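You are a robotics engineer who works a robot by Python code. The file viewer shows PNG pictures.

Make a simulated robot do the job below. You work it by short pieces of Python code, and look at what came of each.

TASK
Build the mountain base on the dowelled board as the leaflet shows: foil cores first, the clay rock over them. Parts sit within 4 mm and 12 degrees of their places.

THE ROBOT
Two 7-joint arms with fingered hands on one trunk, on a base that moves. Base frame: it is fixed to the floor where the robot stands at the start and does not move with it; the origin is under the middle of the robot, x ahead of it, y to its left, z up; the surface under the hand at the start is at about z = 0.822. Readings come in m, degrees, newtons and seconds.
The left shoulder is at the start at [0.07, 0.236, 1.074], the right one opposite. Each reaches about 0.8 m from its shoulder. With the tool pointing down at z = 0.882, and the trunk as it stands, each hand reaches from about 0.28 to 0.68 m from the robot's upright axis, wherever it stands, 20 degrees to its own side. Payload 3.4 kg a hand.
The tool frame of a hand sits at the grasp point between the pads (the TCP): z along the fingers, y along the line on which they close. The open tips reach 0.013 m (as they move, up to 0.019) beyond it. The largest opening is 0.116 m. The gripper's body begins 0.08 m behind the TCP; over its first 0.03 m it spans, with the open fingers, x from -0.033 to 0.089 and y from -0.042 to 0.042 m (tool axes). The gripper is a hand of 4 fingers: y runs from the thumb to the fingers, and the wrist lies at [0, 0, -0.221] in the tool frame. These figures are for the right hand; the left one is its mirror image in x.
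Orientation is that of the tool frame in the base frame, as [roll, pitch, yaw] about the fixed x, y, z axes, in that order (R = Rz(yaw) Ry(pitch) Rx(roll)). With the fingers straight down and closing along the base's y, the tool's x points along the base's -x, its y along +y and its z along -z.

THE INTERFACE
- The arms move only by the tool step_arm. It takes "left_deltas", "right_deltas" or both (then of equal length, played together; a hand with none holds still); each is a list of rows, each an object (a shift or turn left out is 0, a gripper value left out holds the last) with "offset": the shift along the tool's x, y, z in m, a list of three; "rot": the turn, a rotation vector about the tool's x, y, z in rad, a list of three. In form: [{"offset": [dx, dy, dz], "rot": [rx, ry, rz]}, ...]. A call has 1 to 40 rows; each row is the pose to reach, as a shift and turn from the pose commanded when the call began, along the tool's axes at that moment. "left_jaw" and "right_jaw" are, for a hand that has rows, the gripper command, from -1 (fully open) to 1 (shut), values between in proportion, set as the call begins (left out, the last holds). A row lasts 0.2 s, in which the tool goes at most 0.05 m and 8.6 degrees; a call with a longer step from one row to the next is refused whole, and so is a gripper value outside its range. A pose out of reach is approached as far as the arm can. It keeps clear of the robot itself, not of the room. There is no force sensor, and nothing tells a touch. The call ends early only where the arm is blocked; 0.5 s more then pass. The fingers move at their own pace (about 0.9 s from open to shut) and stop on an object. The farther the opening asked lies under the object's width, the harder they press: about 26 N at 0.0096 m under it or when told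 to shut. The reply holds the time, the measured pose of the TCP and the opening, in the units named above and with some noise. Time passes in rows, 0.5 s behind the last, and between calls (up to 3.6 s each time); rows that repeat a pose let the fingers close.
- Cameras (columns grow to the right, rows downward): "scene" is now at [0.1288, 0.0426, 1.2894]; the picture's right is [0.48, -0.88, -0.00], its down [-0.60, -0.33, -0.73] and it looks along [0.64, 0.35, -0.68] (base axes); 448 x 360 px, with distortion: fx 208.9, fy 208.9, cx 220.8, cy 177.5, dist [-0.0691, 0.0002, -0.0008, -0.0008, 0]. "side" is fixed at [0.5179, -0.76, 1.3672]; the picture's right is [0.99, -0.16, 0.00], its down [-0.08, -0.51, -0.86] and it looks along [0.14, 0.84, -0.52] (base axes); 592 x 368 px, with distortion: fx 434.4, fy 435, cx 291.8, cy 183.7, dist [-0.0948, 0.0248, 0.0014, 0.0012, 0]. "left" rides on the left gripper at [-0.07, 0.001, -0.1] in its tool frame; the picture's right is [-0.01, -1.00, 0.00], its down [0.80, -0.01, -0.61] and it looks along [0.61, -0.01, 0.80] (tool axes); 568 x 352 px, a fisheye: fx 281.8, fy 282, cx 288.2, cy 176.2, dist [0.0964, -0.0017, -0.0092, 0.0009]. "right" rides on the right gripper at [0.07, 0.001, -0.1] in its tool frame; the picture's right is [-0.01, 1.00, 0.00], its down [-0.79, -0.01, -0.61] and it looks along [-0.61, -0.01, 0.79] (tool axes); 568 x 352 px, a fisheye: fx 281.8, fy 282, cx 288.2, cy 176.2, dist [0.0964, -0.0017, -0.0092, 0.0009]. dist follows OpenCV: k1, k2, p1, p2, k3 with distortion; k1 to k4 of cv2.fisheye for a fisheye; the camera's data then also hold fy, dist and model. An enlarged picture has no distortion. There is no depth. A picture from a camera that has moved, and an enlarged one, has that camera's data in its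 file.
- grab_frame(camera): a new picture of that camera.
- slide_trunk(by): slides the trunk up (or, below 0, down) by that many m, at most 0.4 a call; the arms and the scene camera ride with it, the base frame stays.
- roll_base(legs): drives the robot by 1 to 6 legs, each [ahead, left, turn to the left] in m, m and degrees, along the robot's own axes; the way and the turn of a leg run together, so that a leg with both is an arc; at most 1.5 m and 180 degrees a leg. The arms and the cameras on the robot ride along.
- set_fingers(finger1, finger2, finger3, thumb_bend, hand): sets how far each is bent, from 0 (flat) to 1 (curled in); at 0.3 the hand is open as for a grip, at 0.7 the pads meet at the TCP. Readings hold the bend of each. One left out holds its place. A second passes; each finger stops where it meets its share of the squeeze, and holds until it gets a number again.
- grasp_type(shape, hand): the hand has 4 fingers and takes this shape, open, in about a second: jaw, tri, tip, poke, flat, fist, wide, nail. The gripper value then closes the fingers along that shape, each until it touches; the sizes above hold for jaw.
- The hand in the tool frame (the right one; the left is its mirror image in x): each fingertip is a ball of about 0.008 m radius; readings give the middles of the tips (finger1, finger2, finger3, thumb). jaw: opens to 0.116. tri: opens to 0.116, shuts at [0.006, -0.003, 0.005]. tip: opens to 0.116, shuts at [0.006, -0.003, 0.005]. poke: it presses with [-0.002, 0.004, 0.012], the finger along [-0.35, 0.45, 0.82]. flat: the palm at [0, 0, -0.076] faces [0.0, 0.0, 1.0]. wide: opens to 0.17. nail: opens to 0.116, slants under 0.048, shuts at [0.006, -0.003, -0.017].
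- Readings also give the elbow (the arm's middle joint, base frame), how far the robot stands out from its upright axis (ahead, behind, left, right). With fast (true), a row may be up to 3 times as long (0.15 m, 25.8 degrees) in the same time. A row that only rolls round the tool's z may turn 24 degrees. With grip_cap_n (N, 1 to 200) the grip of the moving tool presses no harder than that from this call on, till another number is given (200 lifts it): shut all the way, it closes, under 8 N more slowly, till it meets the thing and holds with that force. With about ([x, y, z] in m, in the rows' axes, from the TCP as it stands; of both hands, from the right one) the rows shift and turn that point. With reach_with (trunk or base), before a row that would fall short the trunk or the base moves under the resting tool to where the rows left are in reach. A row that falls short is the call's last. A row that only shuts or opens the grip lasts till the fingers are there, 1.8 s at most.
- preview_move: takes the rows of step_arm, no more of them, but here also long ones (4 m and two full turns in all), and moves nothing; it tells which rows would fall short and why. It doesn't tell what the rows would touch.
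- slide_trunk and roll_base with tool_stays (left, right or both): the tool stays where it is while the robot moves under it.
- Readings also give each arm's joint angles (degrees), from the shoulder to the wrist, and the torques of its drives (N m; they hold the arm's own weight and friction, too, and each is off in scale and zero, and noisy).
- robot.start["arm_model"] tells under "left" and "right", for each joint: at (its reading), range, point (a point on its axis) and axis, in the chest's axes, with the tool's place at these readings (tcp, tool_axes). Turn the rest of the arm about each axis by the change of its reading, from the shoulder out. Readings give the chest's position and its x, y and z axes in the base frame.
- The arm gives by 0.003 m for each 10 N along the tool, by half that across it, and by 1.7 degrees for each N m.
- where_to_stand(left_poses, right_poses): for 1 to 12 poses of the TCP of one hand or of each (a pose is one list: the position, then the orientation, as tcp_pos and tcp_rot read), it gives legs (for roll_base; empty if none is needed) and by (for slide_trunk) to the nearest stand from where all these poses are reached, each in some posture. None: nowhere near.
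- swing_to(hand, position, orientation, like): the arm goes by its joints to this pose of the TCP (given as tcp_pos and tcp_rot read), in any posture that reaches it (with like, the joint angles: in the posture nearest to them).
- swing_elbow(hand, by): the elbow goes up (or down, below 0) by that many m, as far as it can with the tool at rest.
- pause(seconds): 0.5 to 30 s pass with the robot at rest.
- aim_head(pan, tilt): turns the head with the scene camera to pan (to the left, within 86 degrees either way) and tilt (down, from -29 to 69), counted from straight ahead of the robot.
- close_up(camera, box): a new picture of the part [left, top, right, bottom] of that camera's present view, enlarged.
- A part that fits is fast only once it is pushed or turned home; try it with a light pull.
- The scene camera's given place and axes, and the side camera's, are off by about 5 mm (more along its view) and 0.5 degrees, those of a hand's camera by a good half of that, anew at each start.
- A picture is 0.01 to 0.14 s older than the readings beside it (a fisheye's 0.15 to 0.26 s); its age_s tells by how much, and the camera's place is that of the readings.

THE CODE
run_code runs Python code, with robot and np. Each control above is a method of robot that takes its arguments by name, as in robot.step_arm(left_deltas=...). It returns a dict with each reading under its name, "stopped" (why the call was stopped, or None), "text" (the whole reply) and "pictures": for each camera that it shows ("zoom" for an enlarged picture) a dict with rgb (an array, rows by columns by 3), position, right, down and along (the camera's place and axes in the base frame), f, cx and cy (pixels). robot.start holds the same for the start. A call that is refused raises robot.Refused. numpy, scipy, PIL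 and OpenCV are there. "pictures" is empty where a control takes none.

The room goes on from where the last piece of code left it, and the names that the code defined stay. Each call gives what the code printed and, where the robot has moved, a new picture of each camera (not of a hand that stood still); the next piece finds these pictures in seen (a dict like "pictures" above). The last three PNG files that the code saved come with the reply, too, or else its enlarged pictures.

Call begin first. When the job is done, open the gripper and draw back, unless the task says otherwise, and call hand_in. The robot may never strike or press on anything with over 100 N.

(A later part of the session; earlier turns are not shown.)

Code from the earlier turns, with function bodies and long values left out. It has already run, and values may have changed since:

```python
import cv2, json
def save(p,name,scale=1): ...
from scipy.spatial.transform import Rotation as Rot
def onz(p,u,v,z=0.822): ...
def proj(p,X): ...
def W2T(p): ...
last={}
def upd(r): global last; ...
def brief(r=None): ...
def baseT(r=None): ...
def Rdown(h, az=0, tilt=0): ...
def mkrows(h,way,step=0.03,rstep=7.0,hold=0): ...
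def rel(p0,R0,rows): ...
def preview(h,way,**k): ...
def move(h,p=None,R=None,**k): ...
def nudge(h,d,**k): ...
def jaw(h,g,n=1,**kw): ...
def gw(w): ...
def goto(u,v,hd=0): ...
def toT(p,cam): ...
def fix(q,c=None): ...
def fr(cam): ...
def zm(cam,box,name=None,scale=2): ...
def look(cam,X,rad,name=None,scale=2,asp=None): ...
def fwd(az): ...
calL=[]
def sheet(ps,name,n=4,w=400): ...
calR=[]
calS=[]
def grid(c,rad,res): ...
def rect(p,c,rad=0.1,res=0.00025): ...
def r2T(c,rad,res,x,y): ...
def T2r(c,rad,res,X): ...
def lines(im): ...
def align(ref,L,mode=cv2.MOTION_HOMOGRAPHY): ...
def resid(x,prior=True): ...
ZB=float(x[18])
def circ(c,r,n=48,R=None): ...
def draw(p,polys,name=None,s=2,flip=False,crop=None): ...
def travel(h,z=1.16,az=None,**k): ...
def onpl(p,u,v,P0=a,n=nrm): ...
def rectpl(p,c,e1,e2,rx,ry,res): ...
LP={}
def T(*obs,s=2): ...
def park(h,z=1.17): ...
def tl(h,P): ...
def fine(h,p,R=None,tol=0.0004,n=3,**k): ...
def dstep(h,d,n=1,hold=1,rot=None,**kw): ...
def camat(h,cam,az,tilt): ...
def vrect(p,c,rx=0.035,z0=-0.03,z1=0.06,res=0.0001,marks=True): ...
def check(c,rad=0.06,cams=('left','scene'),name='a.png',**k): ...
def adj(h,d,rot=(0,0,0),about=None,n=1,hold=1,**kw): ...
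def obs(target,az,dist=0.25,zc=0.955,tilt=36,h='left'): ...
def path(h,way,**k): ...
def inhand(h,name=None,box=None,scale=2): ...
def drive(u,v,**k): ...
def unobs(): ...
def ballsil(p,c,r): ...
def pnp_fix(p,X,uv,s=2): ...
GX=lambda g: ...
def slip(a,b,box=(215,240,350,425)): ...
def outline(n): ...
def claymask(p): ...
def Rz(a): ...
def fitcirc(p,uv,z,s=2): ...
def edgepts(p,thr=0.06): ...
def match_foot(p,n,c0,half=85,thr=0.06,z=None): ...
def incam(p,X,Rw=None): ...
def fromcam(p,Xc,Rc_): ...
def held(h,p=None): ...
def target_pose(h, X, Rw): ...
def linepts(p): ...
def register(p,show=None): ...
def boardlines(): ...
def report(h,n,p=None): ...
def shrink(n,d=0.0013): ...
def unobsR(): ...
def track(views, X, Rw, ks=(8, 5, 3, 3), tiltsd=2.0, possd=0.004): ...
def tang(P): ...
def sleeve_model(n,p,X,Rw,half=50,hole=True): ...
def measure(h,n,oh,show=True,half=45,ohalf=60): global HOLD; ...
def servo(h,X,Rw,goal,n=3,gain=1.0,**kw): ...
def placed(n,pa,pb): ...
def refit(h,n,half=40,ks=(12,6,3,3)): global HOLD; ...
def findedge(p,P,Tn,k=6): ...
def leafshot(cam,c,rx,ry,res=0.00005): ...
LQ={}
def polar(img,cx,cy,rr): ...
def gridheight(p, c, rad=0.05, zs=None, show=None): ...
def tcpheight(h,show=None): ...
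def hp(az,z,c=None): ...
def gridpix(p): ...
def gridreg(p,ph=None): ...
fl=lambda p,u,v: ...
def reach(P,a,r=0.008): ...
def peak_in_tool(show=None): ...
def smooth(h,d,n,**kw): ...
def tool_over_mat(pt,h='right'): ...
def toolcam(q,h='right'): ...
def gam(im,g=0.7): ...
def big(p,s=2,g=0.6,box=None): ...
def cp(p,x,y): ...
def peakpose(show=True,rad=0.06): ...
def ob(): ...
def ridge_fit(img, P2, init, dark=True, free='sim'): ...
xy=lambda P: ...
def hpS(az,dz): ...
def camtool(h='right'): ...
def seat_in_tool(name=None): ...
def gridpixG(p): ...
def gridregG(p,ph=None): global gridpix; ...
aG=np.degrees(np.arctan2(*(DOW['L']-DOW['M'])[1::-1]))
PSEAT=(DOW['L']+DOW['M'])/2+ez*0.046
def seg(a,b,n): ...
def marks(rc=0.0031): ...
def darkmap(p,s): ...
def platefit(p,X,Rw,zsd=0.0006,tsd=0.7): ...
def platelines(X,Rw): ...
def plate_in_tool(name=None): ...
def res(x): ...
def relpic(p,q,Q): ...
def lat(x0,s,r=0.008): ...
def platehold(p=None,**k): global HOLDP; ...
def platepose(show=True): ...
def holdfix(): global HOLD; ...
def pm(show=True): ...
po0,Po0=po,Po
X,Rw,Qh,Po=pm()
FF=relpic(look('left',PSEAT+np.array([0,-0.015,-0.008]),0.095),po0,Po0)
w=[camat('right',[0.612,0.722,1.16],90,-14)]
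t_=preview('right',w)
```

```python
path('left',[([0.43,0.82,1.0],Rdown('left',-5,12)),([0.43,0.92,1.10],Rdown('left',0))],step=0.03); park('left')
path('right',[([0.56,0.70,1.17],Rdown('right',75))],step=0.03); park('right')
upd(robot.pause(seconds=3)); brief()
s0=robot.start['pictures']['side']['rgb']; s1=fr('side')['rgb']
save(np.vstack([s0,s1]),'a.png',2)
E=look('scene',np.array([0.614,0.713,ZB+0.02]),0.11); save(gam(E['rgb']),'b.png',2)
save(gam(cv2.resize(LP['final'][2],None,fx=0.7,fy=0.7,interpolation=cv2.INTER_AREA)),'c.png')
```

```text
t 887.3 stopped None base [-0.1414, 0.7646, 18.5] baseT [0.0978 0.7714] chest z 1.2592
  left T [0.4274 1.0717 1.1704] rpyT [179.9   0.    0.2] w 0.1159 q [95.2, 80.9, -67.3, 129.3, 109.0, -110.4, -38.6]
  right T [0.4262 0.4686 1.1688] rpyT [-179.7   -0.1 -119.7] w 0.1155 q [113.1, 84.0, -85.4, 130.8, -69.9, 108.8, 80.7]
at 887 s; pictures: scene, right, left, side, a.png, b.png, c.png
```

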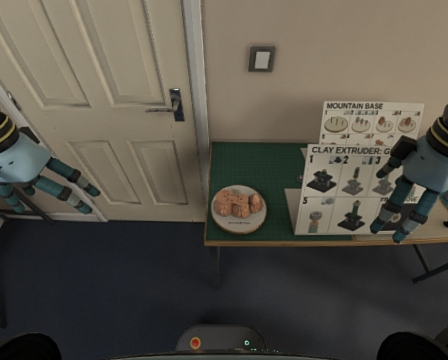

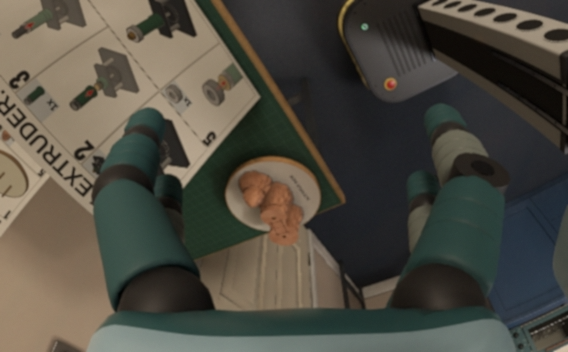

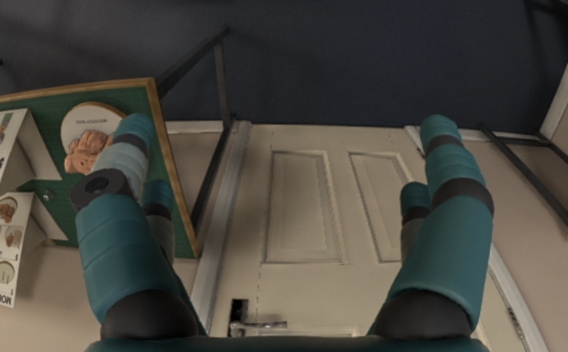

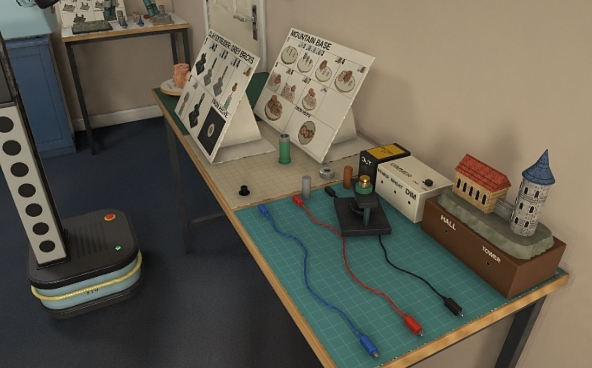

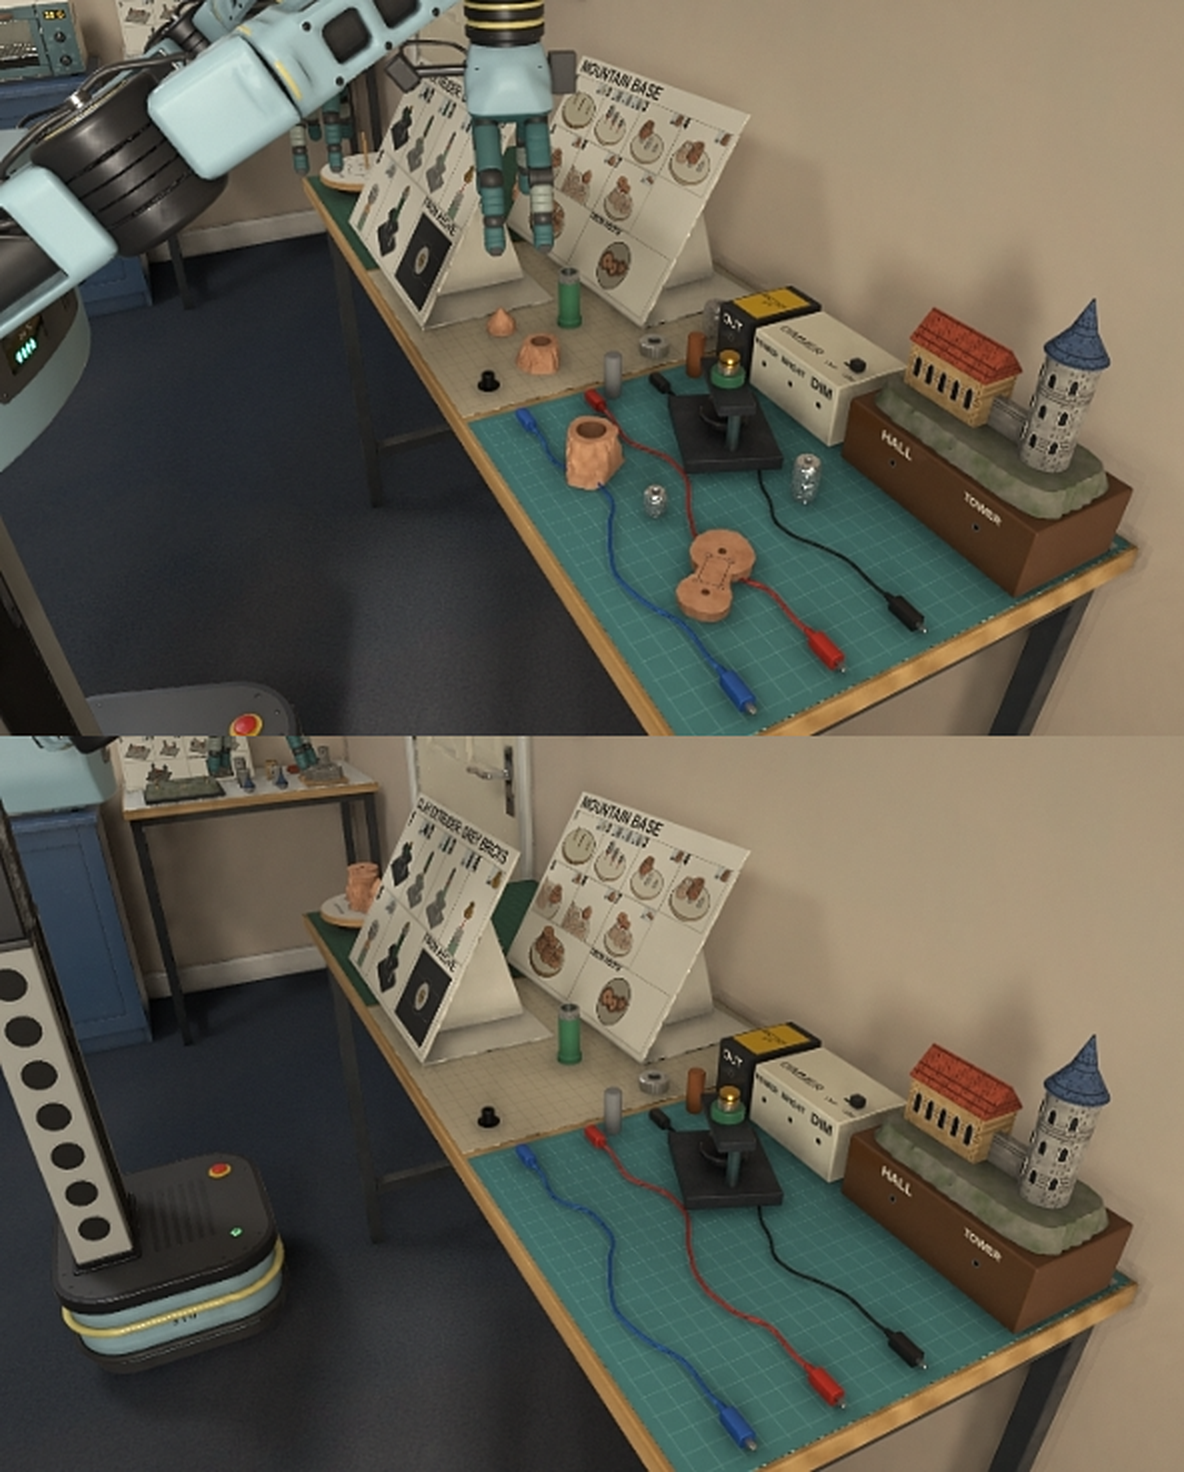

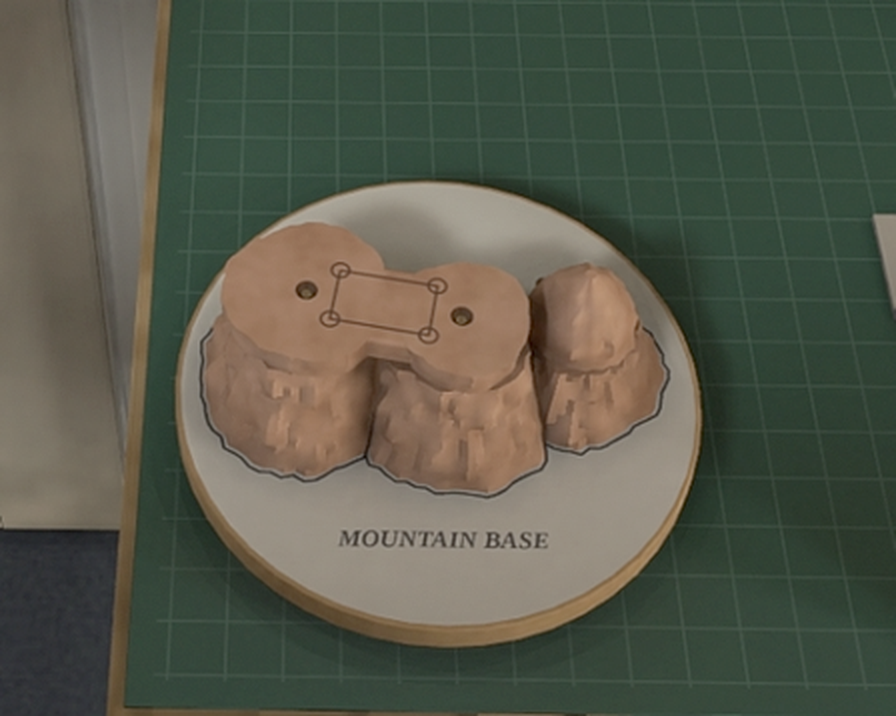

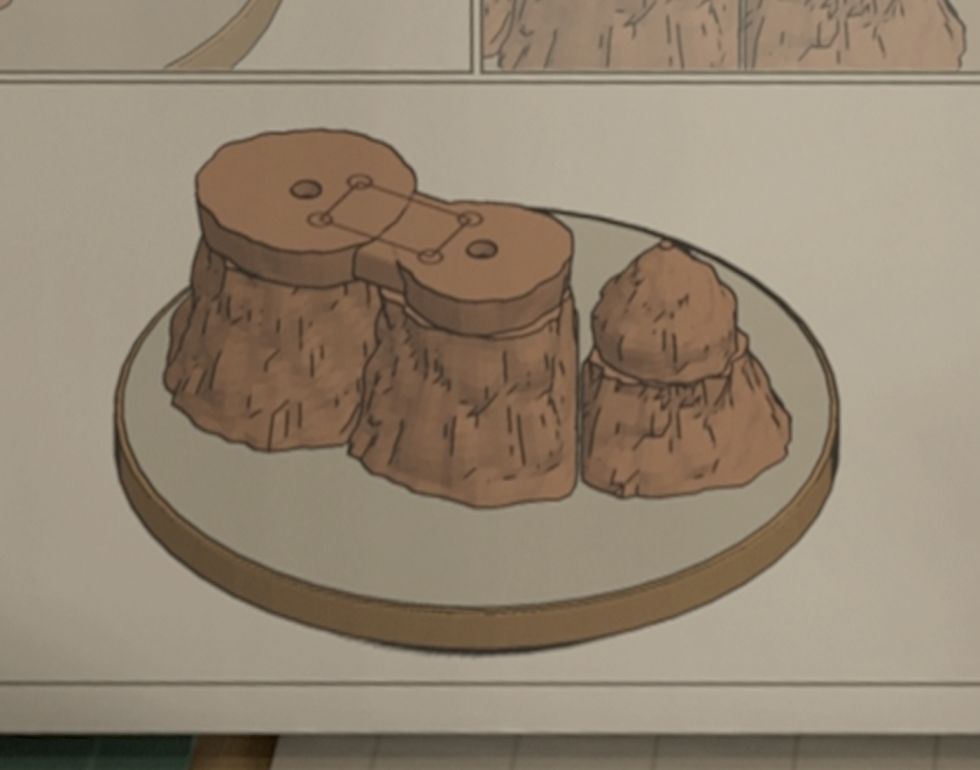

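```python
f=fr('left'); o=onz(f,48,195,0.83); print(o)
N=look('left',o,0.05); ims=[gam(cv2.resize(rect(N,np.r_[o[:2],0.825],0.06,0.0003),(400,400)))]
for p in calL+calR+calS:
    u,v=proj(p,o)[0]; H_,W_=p['rgb'].shape[:2]
    if 5<u<W_-5 and 5<v<H_-5 and (o-p['position'])@p['along']>0: ims.append(gam(cv2.resize(rect(p,np.r_[o[:2],0.825],0.06,0.0003),(400,400))))
print(len(ims))
for k,v in list(globals().items()):
    if isinstance(v,dict) and 'rgb' in v and 'position' in v and k in ('H3','V3','G5','F1'):
        u,w_=proj(v,o)[0]; print(k,round(u),round(w_))
save(np.hstack(ims[:4]),'a.png'); save(gam(N['rgb']),'b.png')
```

```text
[0.7569 0.4593 0.83  ]
3
H3 -89 206
F1 -687 -1
V3 -8 392
G5 -975 -505
at 887 s; pictures: a.png, b.png
```

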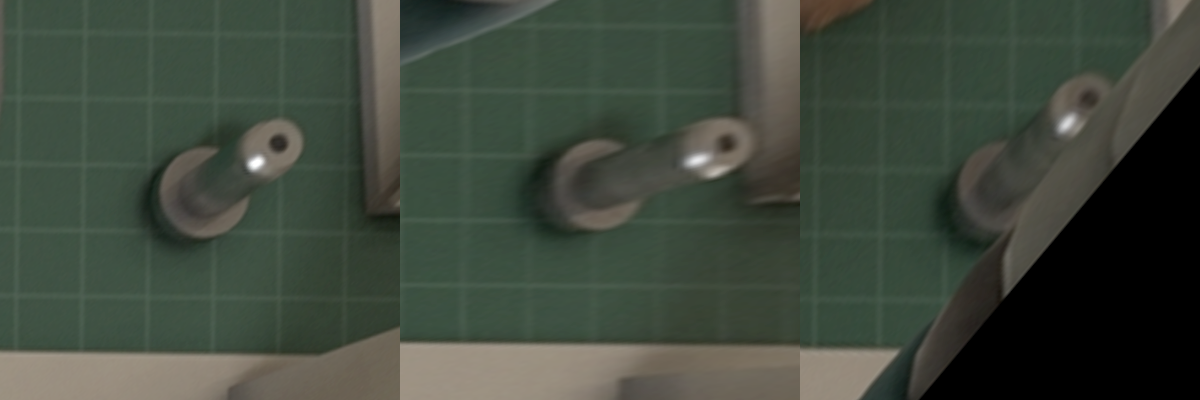

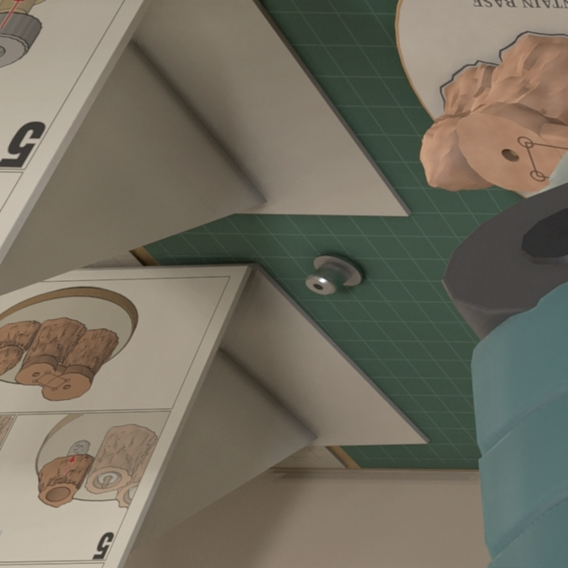

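Request:
hand_in()

```text
Handed in.
```

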